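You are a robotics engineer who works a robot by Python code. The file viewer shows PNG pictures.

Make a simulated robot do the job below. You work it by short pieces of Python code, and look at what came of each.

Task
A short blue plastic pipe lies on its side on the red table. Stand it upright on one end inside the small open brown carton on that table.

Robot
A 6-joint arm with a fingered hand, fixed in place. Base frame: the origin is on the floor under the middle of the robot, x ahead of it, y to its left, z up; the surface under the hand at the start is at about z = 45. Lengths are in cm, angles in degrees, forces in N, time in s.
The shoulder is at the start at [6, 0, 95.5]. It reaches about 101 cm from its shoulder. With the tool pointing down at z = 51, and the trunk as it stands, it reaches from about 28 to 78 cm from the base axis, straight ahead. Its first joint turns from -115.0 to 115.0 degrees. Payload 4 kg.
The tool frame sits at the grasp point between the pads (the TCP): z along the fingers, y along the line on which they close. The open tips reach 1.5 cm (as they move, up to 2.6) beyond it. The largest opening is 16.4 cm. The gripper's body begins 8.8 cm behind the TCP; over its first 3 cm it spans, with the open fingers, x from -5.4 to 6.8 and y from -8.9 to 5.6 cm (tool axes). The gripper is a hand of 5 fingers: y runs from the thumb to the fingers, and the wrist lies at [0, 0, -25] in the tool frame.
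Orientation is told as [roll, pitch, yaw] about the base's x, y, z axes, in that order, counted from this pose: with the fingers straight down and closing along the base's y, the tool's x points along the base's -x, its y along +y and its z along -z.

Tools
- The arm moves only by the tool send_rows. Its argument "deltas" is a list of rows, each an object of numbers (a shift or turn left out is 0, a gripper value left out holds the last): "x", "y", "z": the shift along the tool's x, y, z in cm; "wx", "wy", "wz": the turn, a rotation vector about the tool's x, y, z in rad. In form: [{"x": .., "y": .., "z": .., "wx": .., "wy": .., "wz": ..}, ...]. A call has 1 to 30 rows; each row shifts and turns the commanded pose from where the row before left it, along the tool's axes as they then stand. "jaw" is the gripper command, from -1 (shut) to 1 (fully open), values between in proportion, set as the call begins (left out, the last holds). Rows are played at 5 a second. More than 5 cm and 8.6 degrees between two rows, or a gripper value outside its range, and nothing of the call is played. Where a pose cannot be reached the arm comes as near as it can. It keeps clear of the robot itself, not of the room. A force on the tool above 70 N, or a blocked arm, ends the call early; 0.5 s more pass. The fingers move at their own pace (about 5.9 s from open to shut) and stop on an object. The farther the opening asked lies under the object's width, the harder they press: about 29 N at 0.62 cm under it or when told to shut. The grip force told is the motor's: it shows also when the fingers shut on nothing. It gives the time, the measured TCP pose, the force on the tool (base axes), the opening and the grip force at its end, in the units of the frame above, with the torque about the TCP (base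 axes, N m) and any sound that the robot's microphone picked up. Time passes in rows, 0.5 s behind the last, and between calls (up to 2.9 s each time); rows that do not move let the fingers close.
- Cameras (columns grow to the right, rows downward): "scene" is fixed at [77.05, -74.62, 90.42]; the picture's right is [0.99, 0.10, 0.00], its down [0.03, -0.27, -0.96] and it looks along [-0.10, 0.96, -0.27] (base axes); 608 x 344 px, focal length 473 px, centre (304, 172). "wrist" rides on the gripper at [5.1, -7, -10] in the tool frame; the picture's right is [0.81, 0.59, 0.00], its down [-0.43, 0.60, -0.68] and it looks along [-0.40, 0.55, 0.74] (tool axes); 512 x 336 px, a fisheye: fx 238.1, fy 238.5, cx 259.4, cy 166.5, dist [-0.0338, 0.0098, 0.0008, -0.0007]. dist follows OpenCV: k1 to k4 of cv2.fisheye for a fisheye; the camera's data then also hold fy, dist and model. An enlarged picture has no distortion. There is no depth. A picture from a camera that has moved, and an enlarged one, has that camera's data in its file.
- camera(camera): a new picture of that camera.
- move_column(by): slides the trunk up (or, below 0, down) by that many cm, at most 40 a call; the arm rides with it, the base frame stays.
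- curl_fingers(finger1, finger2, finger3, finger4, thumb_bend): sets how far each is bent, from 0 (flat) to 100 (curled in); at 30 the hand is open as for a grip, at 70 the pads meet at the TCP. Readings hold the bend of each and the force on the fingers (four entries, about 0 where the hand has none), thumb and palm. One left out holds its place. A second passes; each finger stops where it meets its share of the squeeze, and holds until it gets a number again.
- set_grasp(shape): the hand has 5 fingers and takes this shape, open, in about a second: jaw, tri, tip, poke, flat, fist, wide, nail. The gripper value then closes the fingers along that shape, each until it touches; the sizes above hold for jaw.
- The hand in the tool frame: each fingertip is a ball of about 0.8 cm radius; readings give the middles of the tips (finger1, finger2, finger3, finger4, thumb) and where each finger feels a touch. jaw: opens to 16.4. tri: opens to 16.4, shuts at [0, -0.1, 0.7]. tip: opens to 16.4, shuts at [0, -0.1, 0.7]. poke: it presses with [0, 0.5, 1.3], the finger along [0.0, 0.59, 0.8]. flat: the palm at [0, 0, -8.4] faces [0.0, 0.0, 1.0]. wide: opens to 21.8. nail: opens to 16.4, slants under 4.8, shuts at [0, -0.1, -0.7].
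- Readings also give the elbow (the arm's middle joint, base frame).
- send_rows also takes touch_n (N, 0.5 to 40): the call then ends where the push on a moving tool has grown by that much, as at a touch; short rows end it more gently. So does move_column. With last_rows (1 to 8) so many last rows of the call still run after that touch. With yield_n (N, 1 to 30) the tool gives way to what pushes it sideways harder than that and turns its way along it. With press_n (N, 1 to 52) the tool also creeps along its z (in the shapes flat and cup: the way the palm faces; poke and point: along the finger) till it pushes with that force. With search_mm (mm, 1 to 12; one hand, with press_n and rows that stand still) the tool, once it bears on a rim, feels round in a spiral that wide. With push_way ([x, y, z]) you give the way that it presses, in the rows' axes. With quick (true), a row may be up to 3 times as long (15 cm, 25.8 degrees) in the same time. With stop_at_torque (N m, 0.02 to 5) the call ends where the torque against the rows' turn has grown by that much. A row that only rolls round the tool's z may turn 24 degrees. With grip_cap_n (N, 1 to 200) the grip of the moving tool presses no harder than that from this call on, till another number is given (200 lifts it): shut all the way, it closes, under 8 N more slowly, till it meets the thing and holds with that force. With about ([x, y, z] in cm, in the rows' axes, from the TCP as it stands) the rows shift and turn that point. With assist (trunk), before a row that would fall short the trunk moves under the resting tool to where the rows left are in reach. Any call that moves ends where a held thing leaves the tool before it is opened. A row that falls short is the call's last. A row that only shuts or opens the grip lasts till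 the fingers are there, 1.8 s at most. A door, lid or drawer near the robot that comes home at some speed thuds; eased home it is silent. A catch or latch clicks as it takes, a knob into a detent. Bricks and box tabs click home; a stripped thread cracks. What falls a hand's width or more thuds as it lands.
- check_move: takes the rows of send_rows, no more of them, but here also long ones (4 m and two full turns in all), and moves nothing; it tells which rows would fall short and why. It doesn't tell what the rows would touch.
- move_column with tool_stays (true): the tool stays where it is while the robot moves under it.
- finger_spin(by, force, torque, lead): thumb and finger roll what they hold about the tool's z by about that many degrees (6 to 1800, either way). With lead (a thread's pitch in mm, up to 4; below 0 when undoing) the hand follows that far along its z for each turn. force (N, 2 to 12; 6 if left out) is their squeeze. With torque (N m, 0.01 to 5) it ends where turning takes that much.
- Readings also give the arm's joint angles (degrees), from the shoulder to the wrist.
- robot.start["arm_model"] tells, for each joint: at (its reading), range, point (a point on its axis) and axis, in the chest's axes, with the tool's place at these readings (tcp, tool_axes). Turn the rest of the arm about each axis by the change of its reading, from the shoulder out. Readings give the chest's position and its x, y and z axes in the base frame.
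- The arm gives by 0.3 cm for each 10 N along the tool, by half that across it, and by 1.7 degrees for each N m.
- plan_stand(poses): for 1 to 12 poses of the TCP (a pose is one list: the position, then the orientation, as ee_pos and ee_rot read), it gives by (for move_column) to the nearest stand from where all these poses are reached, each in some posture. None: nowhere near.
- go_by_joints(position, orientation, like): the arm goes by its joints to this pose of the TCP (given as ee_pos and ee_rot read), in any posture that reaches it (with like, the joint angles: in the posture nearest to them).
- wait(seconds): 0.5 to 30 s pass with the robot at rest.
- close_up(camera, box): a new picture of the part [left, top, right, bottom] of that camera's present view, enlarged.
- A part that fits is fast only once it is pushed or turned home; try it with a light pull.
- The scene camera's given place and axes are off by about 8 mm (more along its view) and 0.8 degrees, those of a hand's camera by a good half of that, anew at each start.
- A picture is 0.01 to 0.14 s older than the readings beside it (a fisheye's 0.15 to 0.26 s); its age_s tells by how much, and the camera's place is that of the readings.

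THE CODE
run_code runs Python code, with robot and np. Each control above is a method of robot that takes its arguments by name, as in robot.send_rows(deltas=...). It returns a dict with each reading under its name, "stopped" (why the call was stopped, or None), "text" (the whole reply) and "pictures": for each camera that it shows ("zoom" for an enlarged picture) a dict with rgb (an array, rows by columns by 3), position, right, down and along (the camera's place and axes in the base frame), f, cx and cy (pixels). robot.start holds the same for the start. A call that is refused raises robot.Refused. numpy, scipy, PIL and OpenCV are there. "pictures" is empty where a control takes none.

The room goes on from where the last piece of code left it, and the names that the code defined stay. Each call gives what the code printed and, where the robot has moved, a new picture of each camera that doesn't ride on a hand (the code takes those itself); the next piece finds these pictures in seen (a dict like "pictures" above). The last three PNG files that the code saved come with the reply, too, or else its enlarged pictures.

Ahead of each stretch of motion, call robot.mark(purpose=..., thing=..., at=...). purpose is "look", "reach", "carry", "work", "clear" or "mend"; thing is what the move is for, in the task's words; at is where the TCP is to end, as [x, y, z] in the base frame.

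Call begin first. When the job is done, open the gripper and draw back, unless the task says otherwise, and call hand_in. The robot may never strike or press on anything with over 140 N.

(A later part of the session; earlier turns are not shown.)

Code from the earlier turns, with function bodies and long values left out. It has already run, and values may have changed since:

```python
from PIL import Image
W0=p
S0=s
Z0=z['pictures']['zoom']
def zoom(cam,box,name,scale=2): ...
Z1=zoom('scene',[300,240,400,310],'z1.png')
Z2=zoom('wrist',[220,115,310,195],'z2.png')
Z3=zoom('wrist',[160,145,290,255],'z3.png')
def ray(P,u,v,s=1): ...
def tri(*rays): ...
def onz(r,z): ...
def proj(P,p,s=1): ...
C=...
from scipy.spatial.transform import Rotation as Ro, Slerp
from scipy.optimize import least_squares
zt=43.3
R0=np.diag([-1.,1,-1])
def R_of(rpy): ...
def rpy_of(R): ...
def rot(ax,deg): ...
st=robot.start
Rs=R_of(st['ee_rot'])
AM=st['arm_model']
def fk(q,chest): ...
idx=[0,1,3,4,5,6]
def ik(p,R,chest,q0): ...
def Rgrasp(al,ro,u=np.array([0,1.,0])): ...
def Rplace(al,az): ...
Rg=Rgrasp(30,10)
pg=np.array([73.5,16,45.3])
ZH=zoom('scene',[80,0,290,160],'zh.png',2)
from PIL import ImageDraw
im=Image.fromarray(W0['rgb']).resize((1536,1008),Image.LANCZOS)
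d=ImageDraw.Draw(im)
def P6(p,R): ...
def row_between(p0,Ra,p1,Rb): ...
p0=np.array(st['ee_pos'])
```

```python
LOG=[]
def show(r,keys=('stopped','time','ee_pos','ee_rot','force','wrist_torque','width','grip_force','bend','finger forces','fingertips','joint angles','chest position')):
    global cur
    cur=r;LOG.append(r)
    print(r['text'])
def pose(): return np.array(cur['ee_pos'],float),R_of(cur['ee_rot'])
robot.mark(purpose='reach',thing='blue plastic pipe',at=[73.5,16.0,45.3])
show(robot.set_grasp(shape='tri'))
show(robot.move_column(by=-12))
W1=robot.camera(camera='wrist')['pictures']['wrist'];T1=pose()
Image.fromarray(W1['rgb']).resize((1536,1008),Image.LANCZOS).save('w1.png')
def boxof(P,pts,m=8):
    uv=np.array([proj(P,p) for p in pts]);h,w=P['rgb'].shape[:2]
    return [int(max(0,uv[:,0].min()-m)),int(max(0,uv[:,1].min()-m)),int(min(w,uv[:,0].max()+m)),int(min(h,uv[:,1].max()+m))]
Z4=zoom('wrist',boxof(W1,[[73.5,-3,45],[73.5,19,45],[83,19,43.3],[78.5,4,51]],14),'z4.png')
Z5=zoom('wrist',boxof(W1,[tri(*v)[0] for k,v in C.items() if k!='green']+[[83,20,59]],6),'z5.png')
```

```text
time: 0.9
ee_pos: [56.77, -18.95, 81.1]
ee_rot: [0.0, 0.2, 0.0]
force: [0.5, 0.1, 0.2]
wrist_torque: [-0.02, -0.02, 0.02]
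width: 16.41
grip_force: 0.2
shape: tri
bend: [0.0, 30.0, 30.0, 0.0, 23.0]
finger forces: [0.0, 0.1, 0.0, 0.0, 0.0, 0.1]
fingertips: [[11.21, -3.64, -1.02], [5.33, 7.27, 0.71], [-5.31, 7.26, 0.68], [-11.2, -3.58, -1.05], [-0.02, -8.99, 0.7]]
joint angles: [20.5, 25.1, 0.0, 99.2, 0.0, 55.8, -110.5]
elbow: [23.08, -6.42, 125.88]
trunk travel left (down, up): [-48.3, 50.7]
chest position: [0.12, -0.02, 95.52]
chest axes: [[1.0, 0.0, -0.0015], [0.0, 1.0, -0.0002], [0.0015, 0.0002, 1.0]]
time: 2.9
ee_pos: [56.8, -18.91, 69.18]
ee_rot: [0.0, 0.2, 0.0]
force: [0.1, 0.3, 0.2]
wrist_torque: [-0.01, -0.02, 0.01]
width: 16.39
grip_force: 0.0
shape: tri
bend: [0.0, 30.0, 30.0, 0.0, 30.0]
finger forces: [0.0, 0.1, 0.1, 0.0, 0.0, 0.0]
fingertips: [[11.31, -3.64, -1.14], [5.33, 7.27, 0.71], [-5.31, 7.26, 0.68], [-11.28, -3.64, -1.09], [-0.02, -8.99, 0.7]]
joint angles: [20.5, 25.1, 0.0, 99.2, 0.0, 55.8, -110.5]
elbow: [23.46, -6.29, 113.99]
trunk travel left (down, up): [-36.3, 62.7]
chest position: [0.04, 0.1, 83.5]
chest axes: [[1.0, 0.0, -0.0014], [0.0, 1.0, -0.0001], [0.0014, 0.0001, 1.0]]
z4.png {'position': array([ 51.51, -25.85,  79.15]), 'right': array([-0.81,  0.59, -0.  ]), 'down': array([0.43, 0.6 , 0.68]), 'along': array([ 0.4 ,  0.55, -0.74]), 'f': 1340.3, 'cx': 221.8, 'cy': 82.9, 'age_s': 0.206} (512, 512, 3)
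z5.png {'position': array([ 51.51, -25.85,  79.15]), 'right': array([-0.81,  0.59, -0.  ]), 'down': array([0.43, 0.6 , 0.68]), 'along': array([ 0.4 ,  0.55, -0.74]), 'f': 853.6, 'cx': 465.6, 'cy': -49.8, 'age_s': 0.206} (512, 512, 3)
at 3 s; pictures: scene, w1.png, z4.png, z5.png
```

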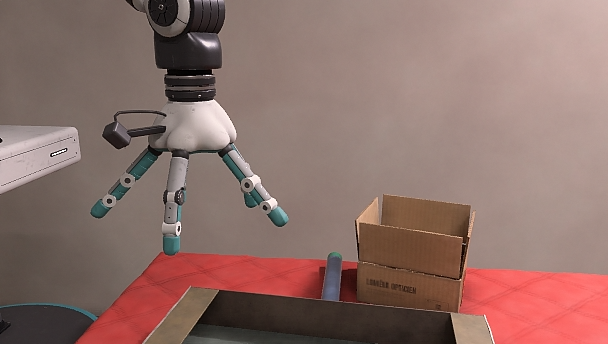

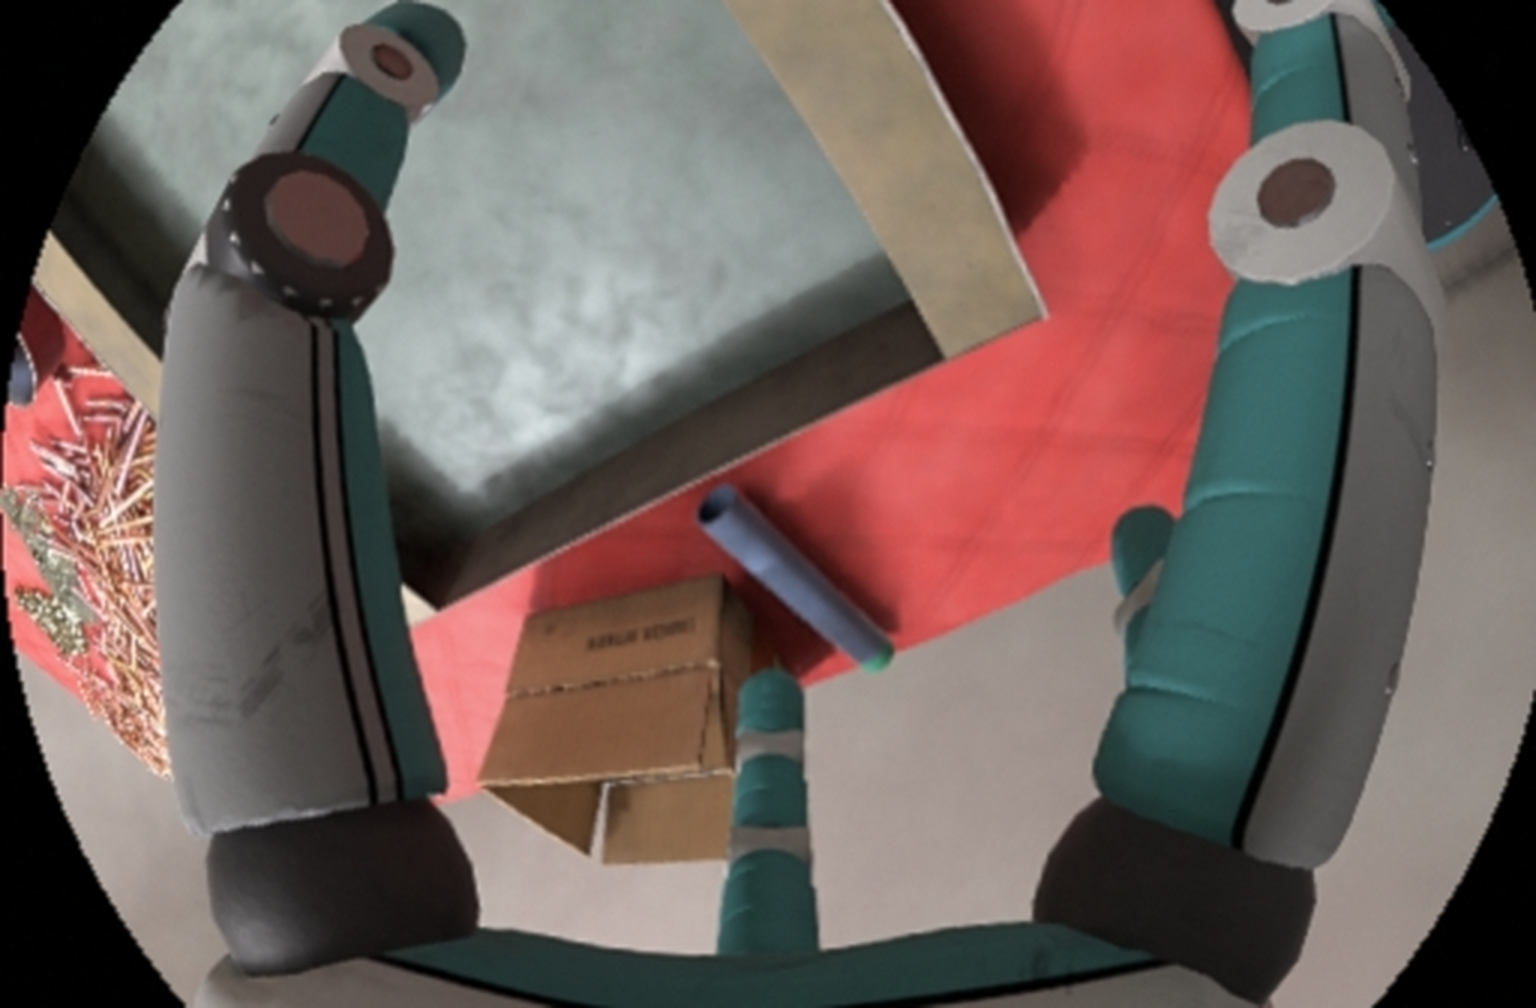

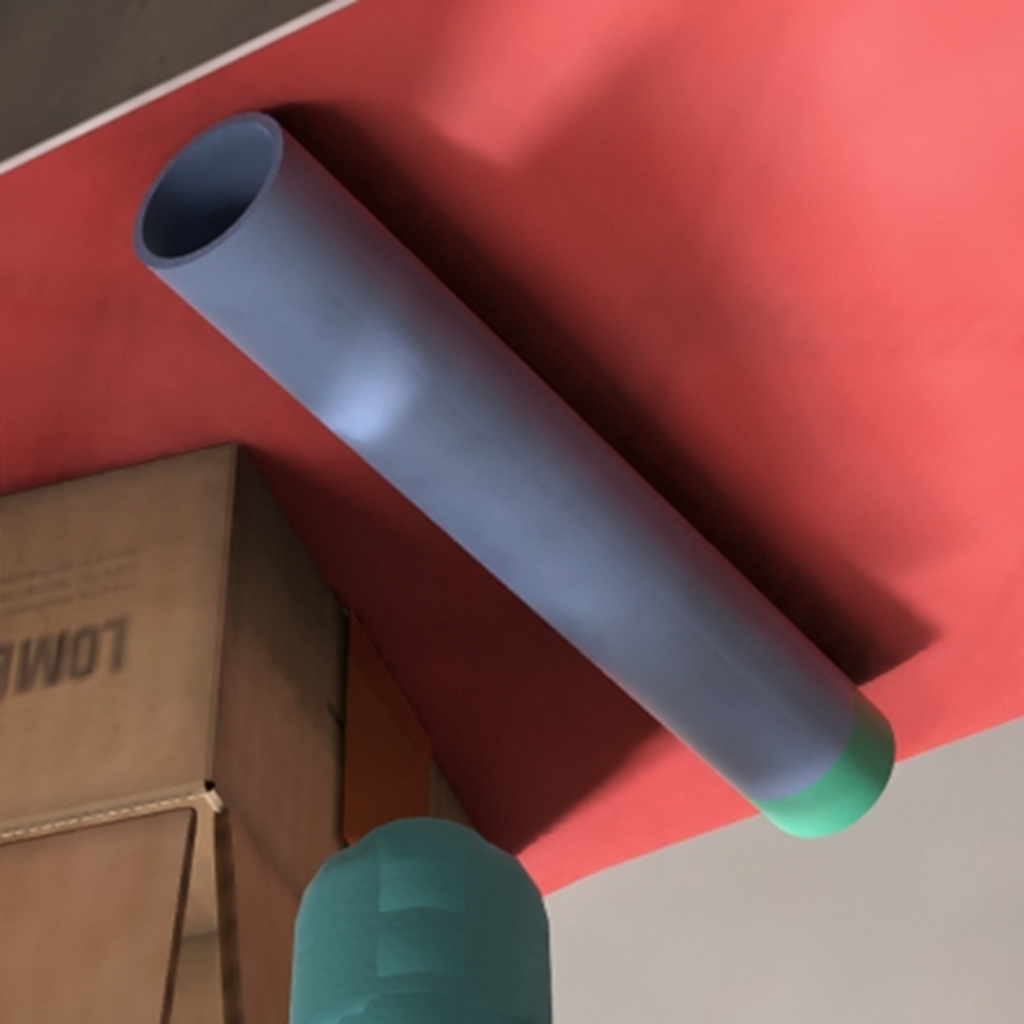

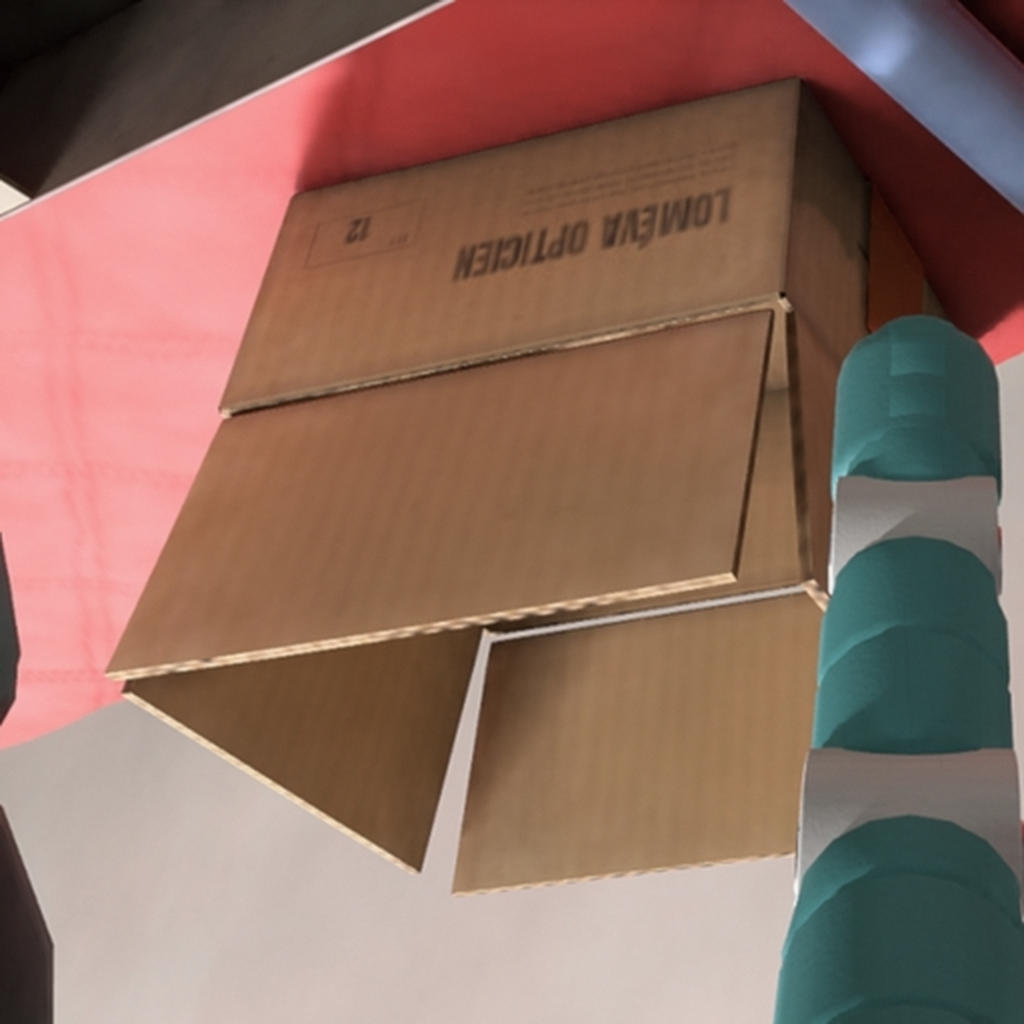

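```python
S1=seen['scene']
ZH1=zoom('scene',[80,130,300,265],'zh1.png',2)
print('fbl',tri(ray(Z2,276,517,2),ray(Z4,238,444,2)),'open end',tri(ray(Z2,259,260,2),ray(Z4,209,190,2)))
def rows_from(poses,start=None):
    p,R=start or pose();rows=[]
    for p1,R1 in poses:
        rows.append(row_between(p,R,p1,R1));p,R=np.array(p1),R1
    return rows
def rowmax(rows): return max(np.linalg.norm([r['x'],r['y'],r['z']]) for r in rows),max(np.degrees(np.linalg.norm([r['wx'],r['wy'],r['wz']])) for r in rows)
def ease(n,a=0.3):
    t=(np.arange(n)+.5)/n;v=np.minimum(1,np.minimum(t,1-t)/a);v=np.sin(v*np.pi/2);s=np.cumsum(v);return s/s[-1]
def bez(P,s):
    P=[np.array(p,float) for p in P]
    while len(P)>1:P=[a+(b-a)*s for a,b in zip(P,P[1:])]
    return P[0]
def slerp(Ra,Rb,s): return Ra@Ro.from_rotvec(s*Ro.from_matrix(Ra.T@Rb).as_rotvec()).as_matrix()
def handpts(r):
    out=[]
    for name,ang in (('f1',-18),('f2',54),('f3',126),('f4',198),('th',270)):
        e=np.array([np.cos(np.radians(ang)),np.sin(np.radians(ang)),0])
        if name in('f1','f4'): ch=[(4.5,-8.5),(11.9,-1.1)]
        else: ch=[(4.5,-8.5),(4.0+0.42*r,-4.3),(r+.2,-1.4),(r,.7)]
        for a,b in zip(ch,ch[1:]):
            for s in np.linspace(0,1,8):
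                out.append((name,e*(a[0]+s*(b[0]-a[0]))+[0,0,a[1]+s*(b[1]-a[1])],0.8 if b[1]==.7 else 1.1))
    for a in np.arange(0,360,15):
        for z,rr in ((-8.4,5.5),(-11,5.5),(-14,4),(-20,4.5),(-25,5)): out.append(('body',np.array([rr*np.cos(np.radians(a)),rr*np.sin(np.radians(a)),z]),0.1))
    out.append(('cam',np.array([5.6,-7.7,-11]),2.2))
    return out
def quad(a,b,c,d,n=30):
    a,b,c,d=map(np.array,(a,b,c,d));s=np.linspace(0,1,n)
    return np.array([(a*(1-u)+b*u)*(1-v)+(d*(1-u)+c*u)*v for u in s for v in s[::2].tolist()+[1]])
from scipy.spatial import cKDTree
cor=[(78.5,4.2),(95.8,-1.2),(100.3,13.9),(82.9,19.3)]
top=[((78.65,3.47),(95.04,-2.29)),((96.42,-.84),(100.82,13.63)),((100.29,14.78),(83.5,20.1)),((82.4,19.6),(77.9,5.25))]
pts=[]
for i in range(4):
    a,b=cor[i],cor[(i+1)%4]
    pts+= [quad((*a,43.3),(*b,43.3),(*b,51.3),(*a,51.3)),quad((*a,51.3),(*b,51.3),(*top[i][1],59.5),(*top[i][0],59.5))]
CART=cKDTree(np.vstack(pts));TRAY=cKDTree(quad((50,-6.3,51.2),(97.5,-10.3,51.2),(95,-45,51.2),(47,-41,51.2),90))
def clear(p,R,r,tree,extra=[]):
    H=handpts(r)+extra;X=np.array([p+R@h[1] for h in H]);d=tree.query(X)[0]-np.array([h[2] for h in H]);i=d.argmin();return H[i][0],round(float(d[i]),1)
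p0,Ra=pose();ppre=pg-10*Rg[:,2]
path=[(bez([p0,p0+[6,16,-2],ppre-9*Rg[:,2]+[-2,-5,0],ppre],s),slerp(Ra,Rg,s)) for s in ease(20)]
q=cur['joint angles']
for i,(p,R) in enumerate(path):
    q,e=ik(p,R,np.array(cur['chest position']),q);r=max(4,9-8.2*0.2*i/5.9)
    print(p,q,round(e,2),clear(p,R,r,CART),clear(p,R,r,TRAY))
rows=rows_from(path);print(rowmax(rows));print(robot.check_move(deltas=rows)['text'])
```

```text
zh1.png {'position': array([ 77.05, -74.62,  90.42]), 'right': array([0.99, 0.1 , 0.  ]), 'down': array([ 0.03, -0.27, -0.96]), 'along': array([-0.1 ,  0.96, -0.27]), 'f': 1204.2, 'cx': 594.5, 'cy': 107.0, 'age_s': 0.083} (344, 608, 3)
fbl (array([77.5 ,  3.1 , 44.87]), [0.01, 0.01]) open end (array([72.65, -3.47, 46.47]), [0.03, 0.03])
[ 56.95 -18.51  69.13] [  19.95   25.58    0.     98.81   -0.17   55.58 -109.11] 0.0 ('f3', 22.9) ('f2', 16.4)
[ 57.39 -17.31  68.97] [  18.54   25.21    0.     99.63   -0.36   54.28 -105.39] 0.0 ('f3', 22.0) ('f2', 16.1)
[ 58.09 -15.37  68.69] [ 16.19  24.75   0.   100.81  -0.86  52.26 -99.22] 0.0 ('f3', 20.5) ('f2', 15.7)
[ 58.99 -12.76  68.28] [ 12.93  24.42   0.   102.06  -1.94  49.75 -90.7 ] 0.0 ('f3', 18.4) ('f2', 15.1)
[60.03 -9.66 67.74] [  8.93  24.46   0.   103.03  -3.85  47.13 -80.09] 0.0 ('f3', 16.0) ('f2', 15.0)
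[61.14 -6.28 67.08] [  4.47  25.09   0.   103.39  -6.67  44.83 -67.94] 0.0 ('f3', 13.6) ('f1', 14.5)
[62.24 -2.88 66.33] [ -0.07  26.35   0.   102.96 -10.21  43.24 -55.06] 0.0 ('f3', 11.4) ('th', 14.0)
[63.32  0.48 65.5 ] [ -4.53  28.24   0.   101.69 -14.19  42.51 -41.93] 0.0 ('f3', 9.4) ('th', 13.2)
[64.37  3.74 64.6 ] [ -8.78  30.74   0.    99.58 -18.24  42.71 -28.99] 0.0 ('f3', 7.9) ('th', 13.3)
[65.39  6.86 63.63] [-12.71  33.77   0.    96.64 -22.    43.8  -16.69] 0.0 ('f3', 7.1) ('th', 14.3)
[66.38  9.79 62.59] [-16.26  37.26   0.    92.94 -25.19  45.68  -5.35] 0.0 ('f3', 6.6) ('th', 16.1)
[67.34 12.48 61.48] [-19.37  41.15   0.    88.53 -27.73  48.21   4.9 ] 0.0 ('f3', 6.2) ('f4', 17.1)
[68.25 14.89 60.31] [-22.01  45.35   0.    83.51 -29.62  51.23  14.03] 0.0 ('f3', 5.9) ('f4', 17.7)
[69.12 16.96 59.08] [-24.19  49.8    0.    77.95 -30.97  54.62  22.14] 0.0 ('f3', 5.8) ('f4', 18.4)
[69.94 18.65 57.8 ] [-25.87  54.42   0.    71.99 -31.89  58.23  29.29] 0.0 ('f3', 5.8) ('f4', 19.1)
[70.66 19.84 56.55] [-27.04  58.86   0.    66.12 -32.47  61.72  35.28] 0.0 ('f3', 5.9) ('f4', 19.6)
[71.24 20.55 55.45] [-27.72  62.77   0.    60.86 -32.82  64.77  39.95] 0.0 ('f3', 5.9) ('f4', 19.9)
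[71.66 20.88 54.58] [-28.05  65.81   0.    56.73 -33.04  67.1   43.29] 0.0 ('f3', 5.8) ('f4', 20.1)
[71.91 20.98 54.02] [-28.18  67.73   0.    54.09 -33.15  68.57  45.28] 0.0 ('f3', 5.7) ('f4', 20.1)
[72.   21.   53.83] [-28.2   68.39   0.    53.19 -33.19  69.06  45.95] 0.0 ('f3', 5.6) ('f4', 20.1)
(np.float64(3.653980644220225), np.float64(6.179729038648743))
every row is in reach
fingertips at the last pose, as now bent (base frame): [[69.1, 31.3, 48.6], [79.7, 25.2, 52.0], [78.8, 16.0, 57.2], [67.1, 11.7, 59.8], [63.2, 20.6, 51.7]]
at 3 s; pictures: scene, zh1.png
```

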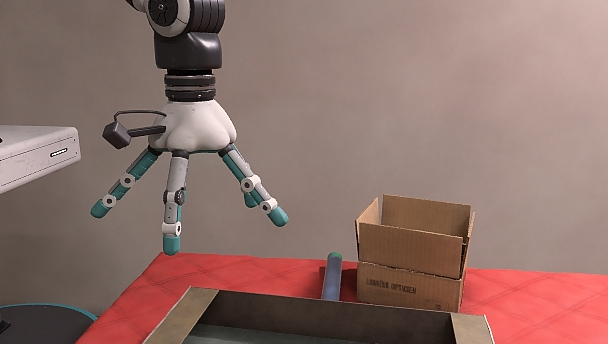

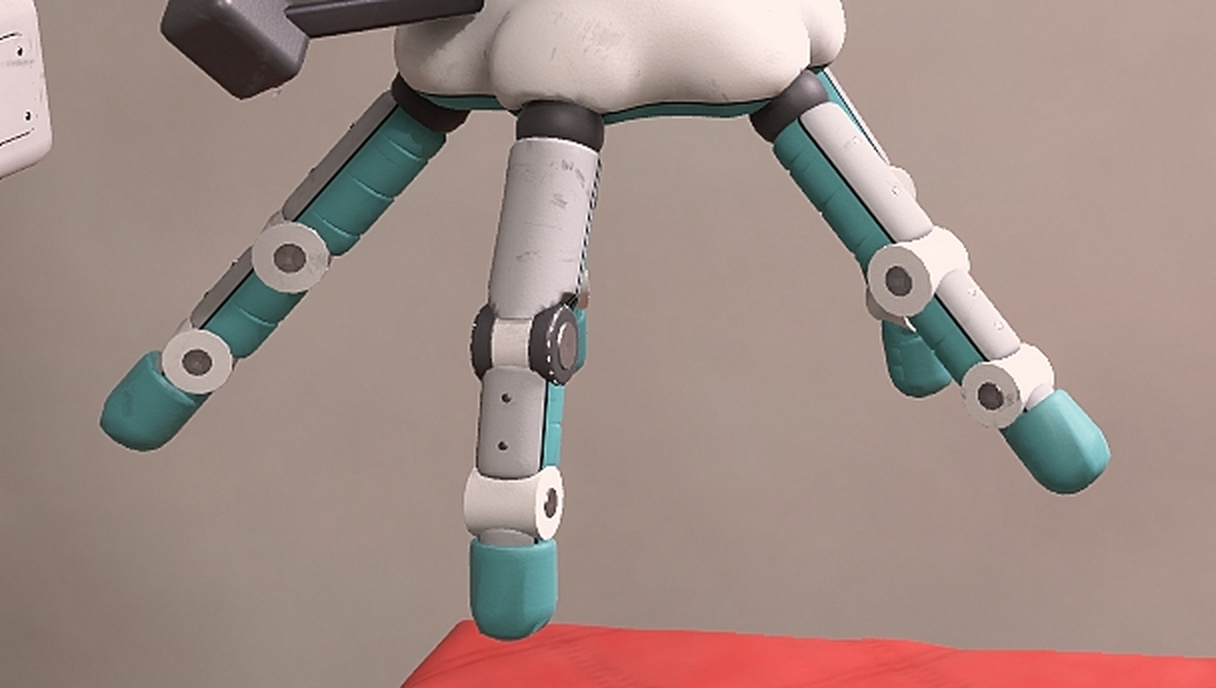

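```python
pg=np.array([72.6,14.2,46.8]);ppre=pg-10*Rg[:,2]
path=[(bez([p0,p0+[6,16,-2],ppre-8*Rg[:,2]+[-2,-5,0],ppre],s),slerp(Ra,Rg,s)) for s in ease(20)]
rows=rows_from(path);print(rowmax(rows))
robot.mark(purpose='reach',thing='blue plastic pipe',at=[float(a) for a in pg])
show(robot.send_rows(deltas=rows,jaw=-0.22))
W2=robot.camera(camera='wrist')['pictures']['wrist'];T2=pose();r2=cur
Image.fromarray(W2['rgb']).resize((1536,1008),Image.LANCZOS).save('w2.png')
Z6=zoom('wrist',boxof(W2,[[72.6,-3.5,46.5],[72.6,17,46.5]],30),'z6.png')
ZH2=zoom('scene',[270,190,400,290],'zh2.png',2)
```

```text
(np.float64(3.4663808879179823), np.float64(6.179729038648743))
time: 7.9
ee_pos: [70.98, 19.39, 55.44]
ee_rot: [11.6, -29.6, -95.6]
force: [-0.2, 0.2, -0.1]
wrist_torque: [0.04, -0.05, 0.01]
width: 6.47
grip_force: 0.0
shape: tri
bend: [0.0, 54.0, 54.0, 0.0, 55.0]
finger forces: [0.0, 0.0, 0.0, 0.0, 0.0, 0.1]
fingertips: [[11.31, -3.64, -1.14], [2.4, 3.33, 0.61], [-2.28, 3.25, 0.6], [-11.28, -3.64, -1.09], [-0.02, -4.0, 0.75]]
joint angles: [-27.3, 62.4, 0.0, 61.7, -34.1, 66.2, 46.8]
elbow: [35.42, 15.23, 96.35]
joints allow a turn about the tool's z of: [120.0, -220.0]
trunk travel left (down, up): [-36.3, 62.7]
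chest position: [0.22, 0.25, 83.4]
chest axes: [[1.0, 0.0, -0.0021], [0.0, 1.0, -0.002], [0.0021, 0.002, 1.0]]
z6.png {'position': array([63.01, 28.6 , 60.25]), 'right': array([ 0.65,  0.7 , -0.3 ]), 'down': array([ 0.45, -0.03,  0.89]), 'along': array([ 0.62, -0.71, -0.34]), 'f': 606.7, 'cx': 354.3, 'cy': 467.8, 'age_s': 0.222} (512, 512, 3)
zh2.png {'position': array([ 77.05, -74.62,  90.42]), 'right': array([0.99, 0.1 , 0.  ]), 'down': array([ 0.03, -0.27, -0.96]), 'along': array([-0.1 ,  0.96, -0.27]), 'f': 1625.6, 'cx': 197.4, 'cy': -61.9, 'age_s': 0.066} (344, 608, 3)
at 8 s; pictures: scene, w2.png, z6.png, zh2.png
```

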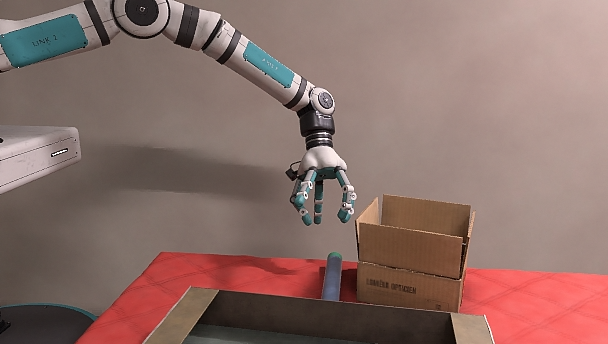

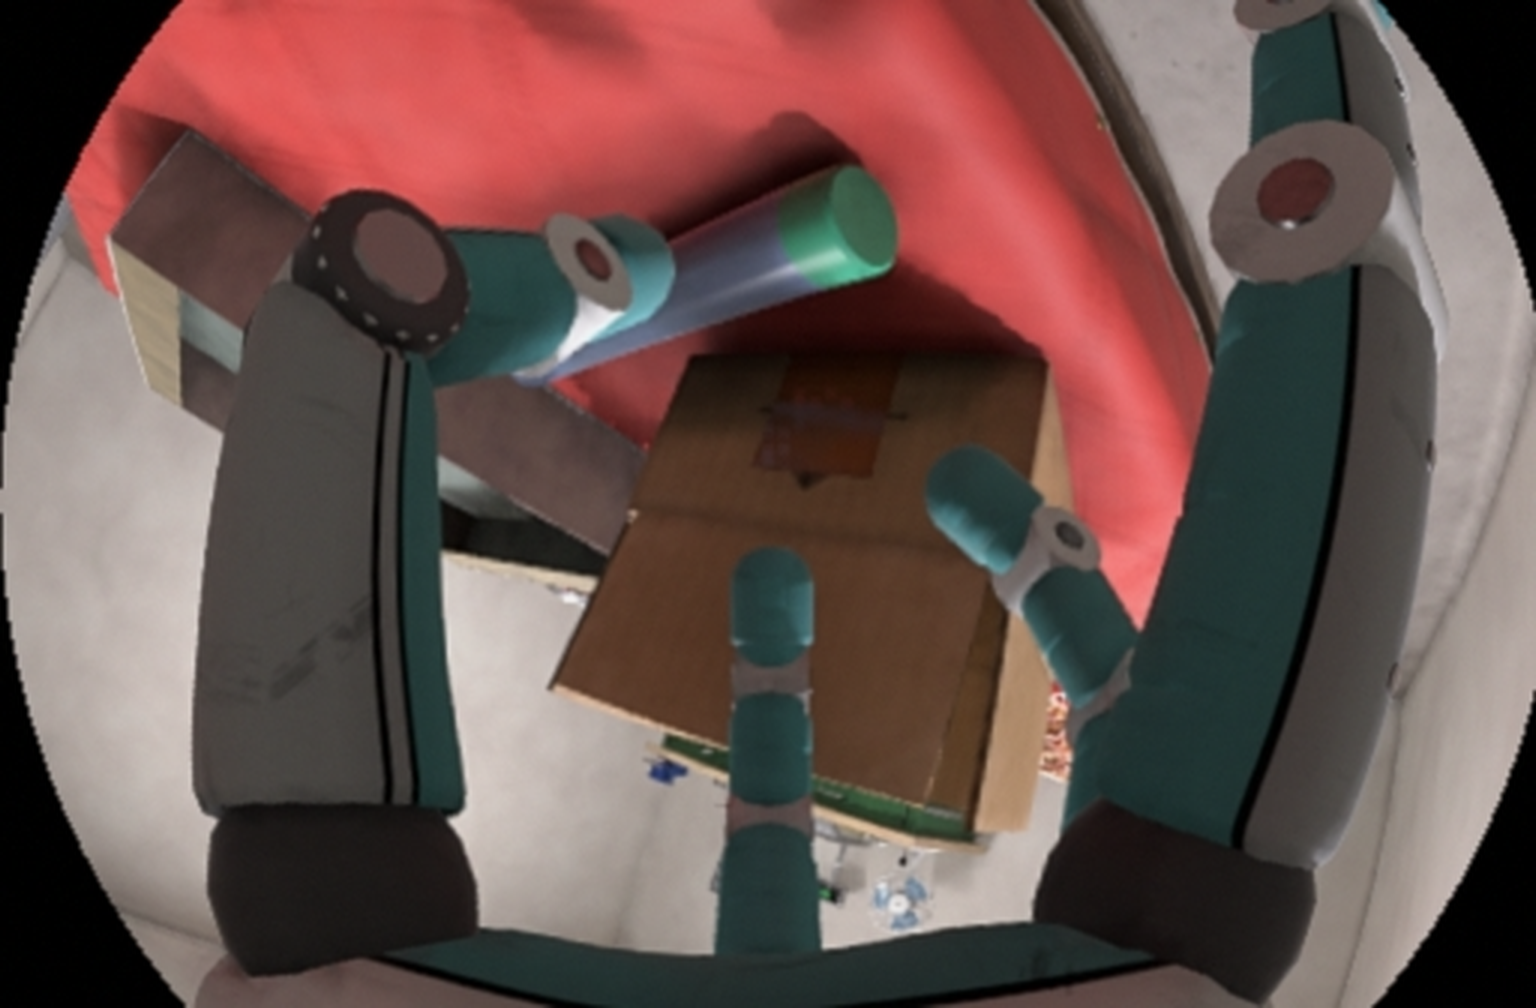

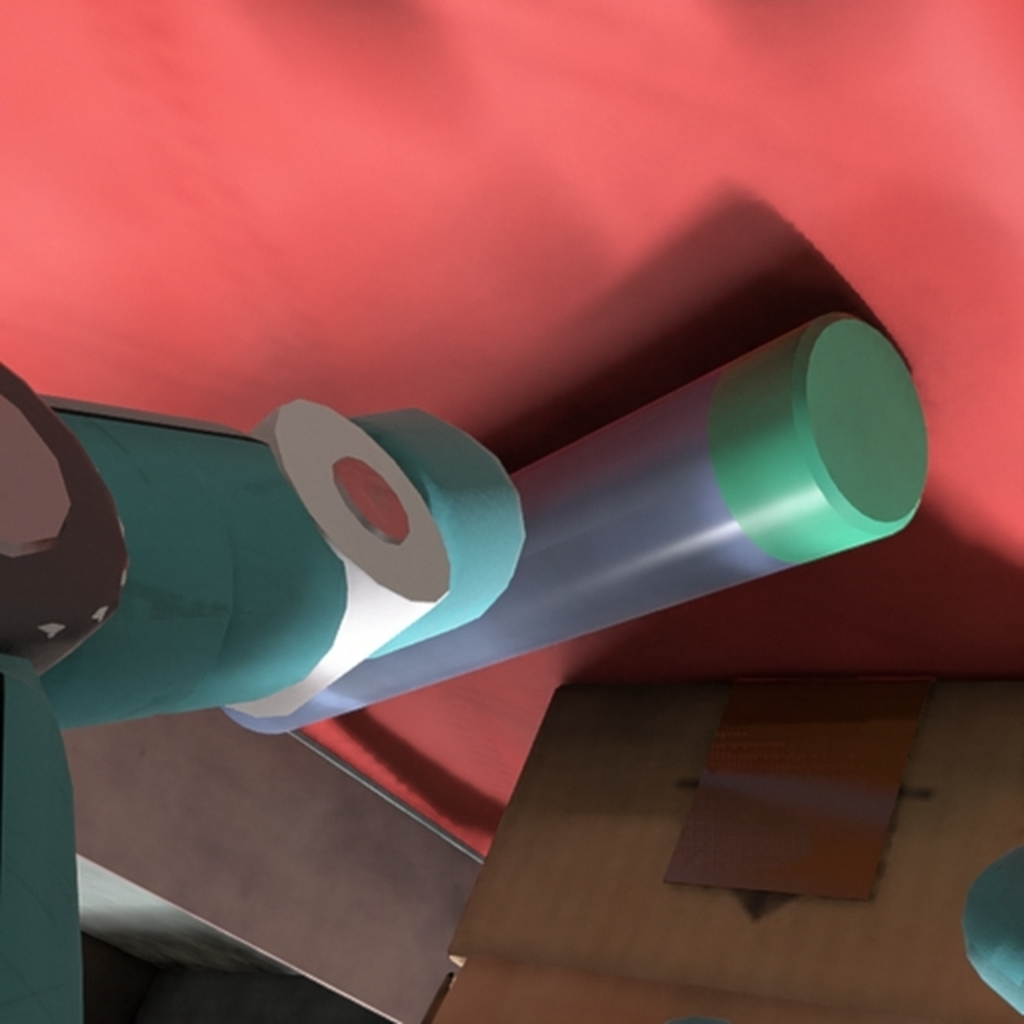

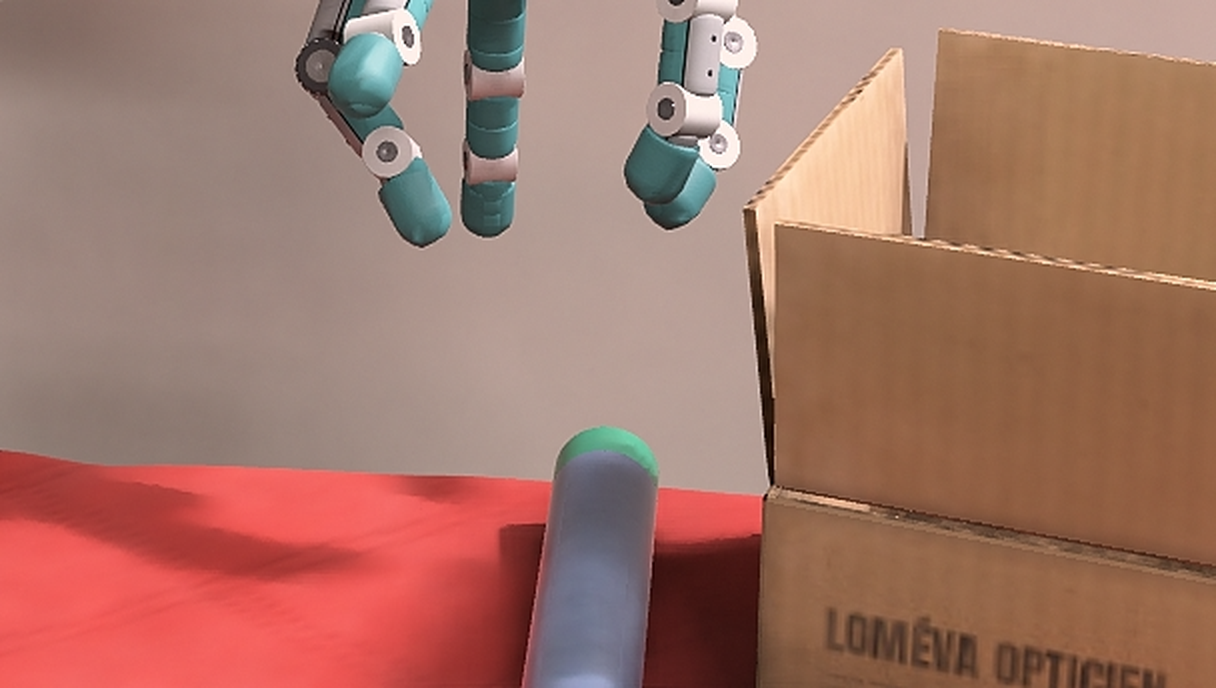

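```python
T0=(np.array(st['ee_pos']),Rs)
def adj(P,e):
    M=np.c_[P['right'],P['down'],P['along']];M2=M@Ro.from_rotvec(np.radians(e[3:])).as_matrix()
    Q=dict(P);Q['position']=P['position']+M@e[:3];Q['right'],Q['down'],Q['along']=M2.T;return Q
def isS(P): return abs(P['position'][1]+74.62)<.1
OBS={'fbl':[(Z1,672,595,2),(Z3,686,157,2),(Z2,276,517,2),(Z4,238,444,2),(Z5,801,77,2),(Z6,556,686,2)],
'fbr':[(Z3,255,272,2),(Z5,294,194,2)],
'bbl':[(Z3,828,424,2),(Z2,499,934,2),(W2,1046,358,3)],
'ftl':[(Z1,685,218,2),(Z3,675,311,2),(Z2,258,756,2),(Z4,209,786,2),(Z5,783,295,2)],
'ftr':[(Z0,457,229,1),(Z3,203,429,2),(Z5,221,411,2)],
'ffl':[(ZH2,776,224,2),(Z3,640,494,2),(Z5,735,576,2),(W2,549,687,3)],
'ffr':[(Z0,459,131,1),(Z3,124,603,2),(Z5,106,675,2)],
'lfn':[(ZH2,747,207,2),(Z3,697,507,2),(Z5,808,583,2)],
'lff':[(ZH2,897,48,2),(W2,920,847,3)],
'rfn':[(Z0,473,132,1),(Z3,136,628,2),(Z5,126,690,2)],
'rff':[(Z0,487,68,1),(Z3,364,837,2),(Z5,419,872,2)],
'bfr':[(Z0,478,57,1),(Z3,393,857,2),(Z5,453,893,2)],
'bfl':[(ZH2,939,30,2),(W2,974,850,3)],
'btr':[(Z3,416,661,2),(Z5,486,630,2)],
'tray1':[(S0,476,716,2.5),(W0,985,219,3),(W1,1046,316,3),(W2,109,236,3)]}
del OBS['lff'],OBS['bfl']
def tipw(T,r,i): return T[0]+T[1]@np.array(r['fingertips'][i])
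r1=LOG[1]
TIP=[(ZH,308,556,2,tipw(T0,st,0)),(ZH,518,609,2,tipw(T0,st,4)),(ZH,921,571,2,tipw(T0,st,3)),
(ZH1,139,413,2,tipw(T1,r1,0)),(ZH1,514,596,2,tipw(T1,r1,4)),(ZH1,1069,453,2,tipw(T1,r1,3)),
(ZH2,488,211,2,tipw(T2,r2,0)),(ZH2,423,217,2,tipw(T2,r2,4)),(ZH2,673,201,2,tipw(T2,r2,1)),(ZH2,654,175,2,tipw(T2,r2,2)),(ZH2,360,85,2,tipw(T2,r2,3)),
(W0,772,700,3,tipw(T0,st,2)),(W2,773,585,3,tipw(T2,r2,2)),(W2,968,488,3,tipw(T2,r2,1)),(W2,625,268,3,tipw(T2,r2,4)),(W0,413,50,3,tipw(T0,st,4)),(W0,1128,45,3,tipw(T0,st,0)),(W1,1145,539,3,tipw(T1,r1,1))]
ENDA=[(Z2,259,260,2),(Z4,209,190,2)]
ENDB=[(Z6,865,420,2)]
SIL=[(Z1,383,192,2),(Z1,324,580,2),(Z1,533,215,2),(Z1,501,595,2),(Z2,208,320,2),(Z2,698,832,2),(Z2,322,213,2),(Z2,803,751,2),(Z4,152,268,2),(Z4,754,802,2),(Z4,280,122,2),(Z4,856,686,2),(Z6,722,366,2),(Z6,510,474,2),(Z6,790,564,2),(Z6,300,728,2)]
names=list(OBS)
def res(x,verbose=False):
    es,ew=x[:6],x[6:12];A=np.r_[x[12:14],x[16]+x[17]];B=np.r_[x[14:16],x[16]+x[17]];zt_,rad=x[16],x[17];X=x[18:].reshape(-1,3)
    cam=lambda P:adj(P,es if isS(P) else ew)
    def e(P,u,v,s,p):
        o,d=ray(cam(P),u,v,s);return np.cross(p-o,d)
    out=[es[:3]/.8,es[3:]/.8,ew[:3]/.5,ew[3:]/.45]
    for n,p in zip(names,X):
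        ee=[e(*o,p) for o in OBS[n]];out+=[a/.08 for a in ee]
        if n in('fbl','fbr','bbl'): out.append([(p[2]-zt_)/.05])
        if verbose: print(n,p,np.linalg.norm(ee,axis=1))
    ee=[e(*t) for t in TIP];out+=[a/.15 for a in ee]
    if verbose: print('tips',np.linalg.norm(ee,axis=1))
    ee=[e(*t,A) for t in ENDA]+[e(*t,B) for t in ENDB];out+=[a/.07 for a in ee]
    if verbose: print('ends',A,B,np.linalg.norm(A-B),np.linalg.norm(ee,axis=1))
    ee=[]
    for P,u,v,s in SIL:
        o,d=ray(cam(P),u,v,s);n=np.cross(d,B-A);n/=np.linalg.norm(n);ee.append(abs((A-o)@n)-rad)
    out.append(np.array(ee)/.07)
    if verbose: print('sil',np.array(ee),'table',zt_,'rad',rad,'es',es,'ew',ew)
    return np.concatenate(out)
x0=np.r_[np.zeros(12),72.6,-3.5,72.6,17,45,1.5,np.ravel([tri(*[ray(*o) for o in OBS[n]])[0] for n in names])]
sol=least_squares(res,x0);res(sol.x,True);print(sol.cost,np.sqrt(np.diag(np.linalg.inv(sol.jac.T@sol.jac)))[:18])
es,ew=sol.x[:6],sol.x[6:12];cam=lambda P:adj(P,es if isS(P) else ew)
zt=sol.x[16]
print('edge',[onz(ray(cam(Z4),u,v,2),zt) for u,v in [(545,893),(758,815),(895,762),(1020,718)]],[onz(ray(cam(W2),u,v,3),zt) for u,v in [(910,30),(1020,170),(1120,340)]])
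print('lff',onz(ray(cam(ZH2),897,48,2),60),'bfl',onz(ray(cam(ZH2),939,30,2),60.3))
```

```text
fbl [77.62  3.33 45.16] [0.04 0.06 0.11 0.03 0.06 0.09]
fbr [94.43 -1.73 45.1 ] [0.05 0.06]
bbl [81.99 18.17 45.1 ] [0.07 0.03 0.08]
ftl [77.65  3.4  52.77] [0.04 0.06 0.08 0.05 0.06]
ftr [94.55 -1.57 52.79] [0.1  0.01 0.1 ]
ffl [77.61  2.49 60.76] [0.11 0.11 0.02 0.07]
ffr [93.86 -2.56 60.78] [0.03 0.02 0.05]
lfn [76.95  4.29 60.42] [0.04 0.07 0.03]
rfn [95.18 -1.18 60.31] [0.1  0.09 0.02]
rff [99.2  12.55 60.31] [0.01 0.03 0.02]
bfr [98.67 13.62 60.8 ] [0.06 0.03 0.09]
btr [99.12 13.24 52.45] [0.04 0.04]
tray1 [50.42 -7.21 52.03] [0.08 0.02 0.09 0.06]
tips [0.07 0.01 0.18 0.16 0.09 0.04 0.11 0.11 0.19 0.17 0.06 0.22 0.2  0.14 0.07 0.19 0.29 0.17]
ends [72.89 -3.09 46.69] [72.93 17.21 46.69] 20.304280127618192 [0.05 0.07 0.01]
sil [ 0.   -0.03  0.03  0.03  0.02  0.03 -0.04 -0.02 -0.07 -0.09  0.09  0.05 -0.02  0.    0.03  0.05] table 45.10341968989351 rad 1.586840975882618 es [-0.22  0.33  0.3   0.79 -0.52 -0.11] ew [ 0.22  0.31  0.7  -0.13 -0.25 -0.15]
30.675975699775776 [0.18 0.16 0.19 0.12 0.12 0.13 0.07 0.06 0.07 0.08 0.1  0.13 0.05 0.08 0.06 0.11 0.07 0.02]
edge [array([81.68, 19.43, 45.1 ]), array([76.1 , 19.59, 45.1 ]), array([72.66, 19.61, 45.1 ]), array([69.73, 19.75, 45.1 ])] [array([69.22, 20.98, 45.1 ]), array([74.12, 21.17, 45.1 ]), array([81.7 , 21.17, 45.1 ])]
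lff [81.26 19.26 60.  ] bfl [82.53 20.24 60.3 ]
at 8 s; pictures: none, as the robot has not moved
```

```python
X=dict(zip(names,sol.x[18:].reshape(-1,3)))
cor=[(77.63,3.36),(94.5,-1.65),(99.0,13.2),(82.05,18.2)]
top=[((77.61,2.49),(93.86,-2.56),60.8),((95.18,-1.18),(99.2,12.55),60.35),((98.67,13.62),(82.4,18.6),60.8),((81.0,18.0),(76.95,4.29),60.45)]
pts=[]
for i in range(4):
    a,b=cor[i],cor[(i+1)%4]
    pts+= [quad((*a,45.1),(*b,45.1),(*b,52.8),(*a,52.8),50),quad((*a,52.8),(*b,52.8),(*top[i][1],top[i][2]),(*top[i][0],top[i][2]),50)]
CART=cKDTree(np.vstack(pts));cc=np.mean(cor,axis=0);print(cc)
e1=np.subtract(cor[1],cor[0]);e1/=np.linalg.norm(e1);e2=np.array([-e1[1],e1[0]])
for al in (18,22,25,30):
    best=[]
    for az in (25,30,35,40,45,50):
        for a in (0,1,2,3):
            for b in (0,1,2):
                R=Rplace(al,az);p=np.r_[cc+a*e1+b*e2,65.6-2.7]-R@np.array([0,-.3,.55])
                c=clear(p,R,4.2,CART);best.append((c[1],c[0],az,a,b))
    best.sort(reverse=True);print(al,best[:4],[x for x in best if x[3]<=2][:2])
for y,z in ((24.5,41.6),(23,41.6),(22,41.6),(21,41.6)): print(y,z,proj(cam(W2),[69.7,y,z],3))
```

```text
[88.3   8.28]
18 [(1.1, 'body', 25, 3, 2), (1.0, 'body', 25, 2, 2), (1.0, 'body', 25, 1, 2), (0.8, 'f4', 25, 0, 2)] [(1.0, 'body', 25, 2, 2), (1.0, 'body', 25, 1, 2)]
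22 [(1.7, 'body', 25, 3, 2), (1.7, 'body', 25, 2, 2), (1.7, 'body', 25, 1, 2), (1.4, 'body', 30, 3, 2)] [(1.7, 'body', 25, 2, 2), (1.7, 'body', 25, 1, 2)]
25 [(2.1, 'f3', 25, 3, 2), (2.1, 'f3', 25, 2, 2), (1.9, 'body', 30, 3, 2), (1.9, 'body', 30, 2, 2)] [(2.1, 'f3', 25, 2, 2), (1.9, 'body', 30, 2, 2)]
30 [(2.4, 'f3', 25, 3, 2), (2.3, 'f4', 25, 2, 2), (2.3, 'f3', 35, 3, 2), (2.3, 'f3', 35, 2, 2)] [(2.3, 'f4', 25, 2, 2), (2.3, 'f3', 35, 2, 2)]
24.5 41.6 [1054.51  -58.92]
23 41.6 [1005.03  -39.62]
22 41.6 [973.34 -26.37]
21 41.6 [942.79 -12.92]
at 8 s; pictures: none, as the robot has not moved
```

```python
A=np.array([72.89,-3.09,46.69]);B=np.array([72.93,17.21,46.69]);u=(B-A)/np.linalg.norm(B-A)
al=22;Rg=Rgrasp(al,7,u)
c_t=np.array([0,-0.27,0.68-0.25/np.cos(np.radians(al))])
pg=B-2.7*u-Rg@c_t;print(pg,rpy_of(Rg))
for r in (3.5,2.6):
    print([pg+Rg@np.array([r*np.cos(a),r*np.sin(a),.68]) for a in np.radians([54,126,270])])
p0,Ra=pose()
path=[(bez([p0,pg-4*Rg[:,2],pg],s),slerp(Ra,Rg,min(1,s*1.5))) for s in ease(22,0.15)]
print(min(clear(p,R,4,CART)[1] for p,R in path))
robot.mark(purpose='reach',thing='blue plastic pipe',at=[float(a) for a in pg])
show(robot.send_rows(deltas=rows_from(path),jaw=-0.33,touch_n=4))
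W3=robot.camera(camera='wrist')['pictures']['wrist'];T3=pose();r3=cur
Image.fromarray(W3['rgb']).resize((1536,1008),Image.LANCZOS).save('w3.png')
ZH3=zoom('scene',[290,230,380,310],'zh3.png',2)
```

```text
[73.15 14.66 47.1 ] [  7.54 -21.83 -92.93]
[array([76.13, 16.31, 46.05]), array([75.94, 12.5 , 47.58]), array([69.75, 14.42, 46.05])]
[array([75.38, 15.82, 46.16]), array([75.24, 12.99, 47.3 ]), array([70.64, 14.41, 46.16])]
2.2
time: 12.8
ee_pos: [73.22, 14.43, 47.12]
ee_rot: [7.9, -22.0, -93.5]
force: [0.1, -0.4, 0.2]
wrist_torque: [0.02, 0.02, -0.03]
width: 5.4
grip_force: 0.0
shape: tri
bend: [0.0, 57.0, 57.0, 0.0, 56.0]
finger forces: [0.1, 0.0, 0.1, 0.0, 0.0, 0.0]
fingertips: [[11.16, -3.57, -1.0], [2.16, 2.78, 0.74], [-2.13, 2.8, 0.71], [-11.2, -3.59, -1.03], [-0.04, -3.47, 0.55]]
joint angles: [-20.3, 69.2, 0.0, 59.2, -28.2, 56.4, 39.0]
elbow: [38.22, 11.96, 92.32]
joints allow a turn about the tool's z of: [130.0, -210.0]
trunk travel left (down, up): [-36.3, 62.7]
chest position: [0.23, 0.22, 83.4]
chest axes: [[1.0, 0.0, -0.0023], [0.0, 1.0, -0.0017], [0.0023, 0.0017, 1.0]]
zh3.png {'position': array([ 77.05, -74.62,  90.42]), 'right': array([0.99, 0.1 , 0.  ]), 'down': array([ 0.03, -0.27, -0.96]), 'along': array([-0.1 ,  0.96, -0.27]), 'f': 2032.0, 'cx': 170.7, 'cy': -249.4, 'age_s': 0.092} (344, 608, 3)
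at 13 s; pictures: scene, w3.png, zh3.png
```

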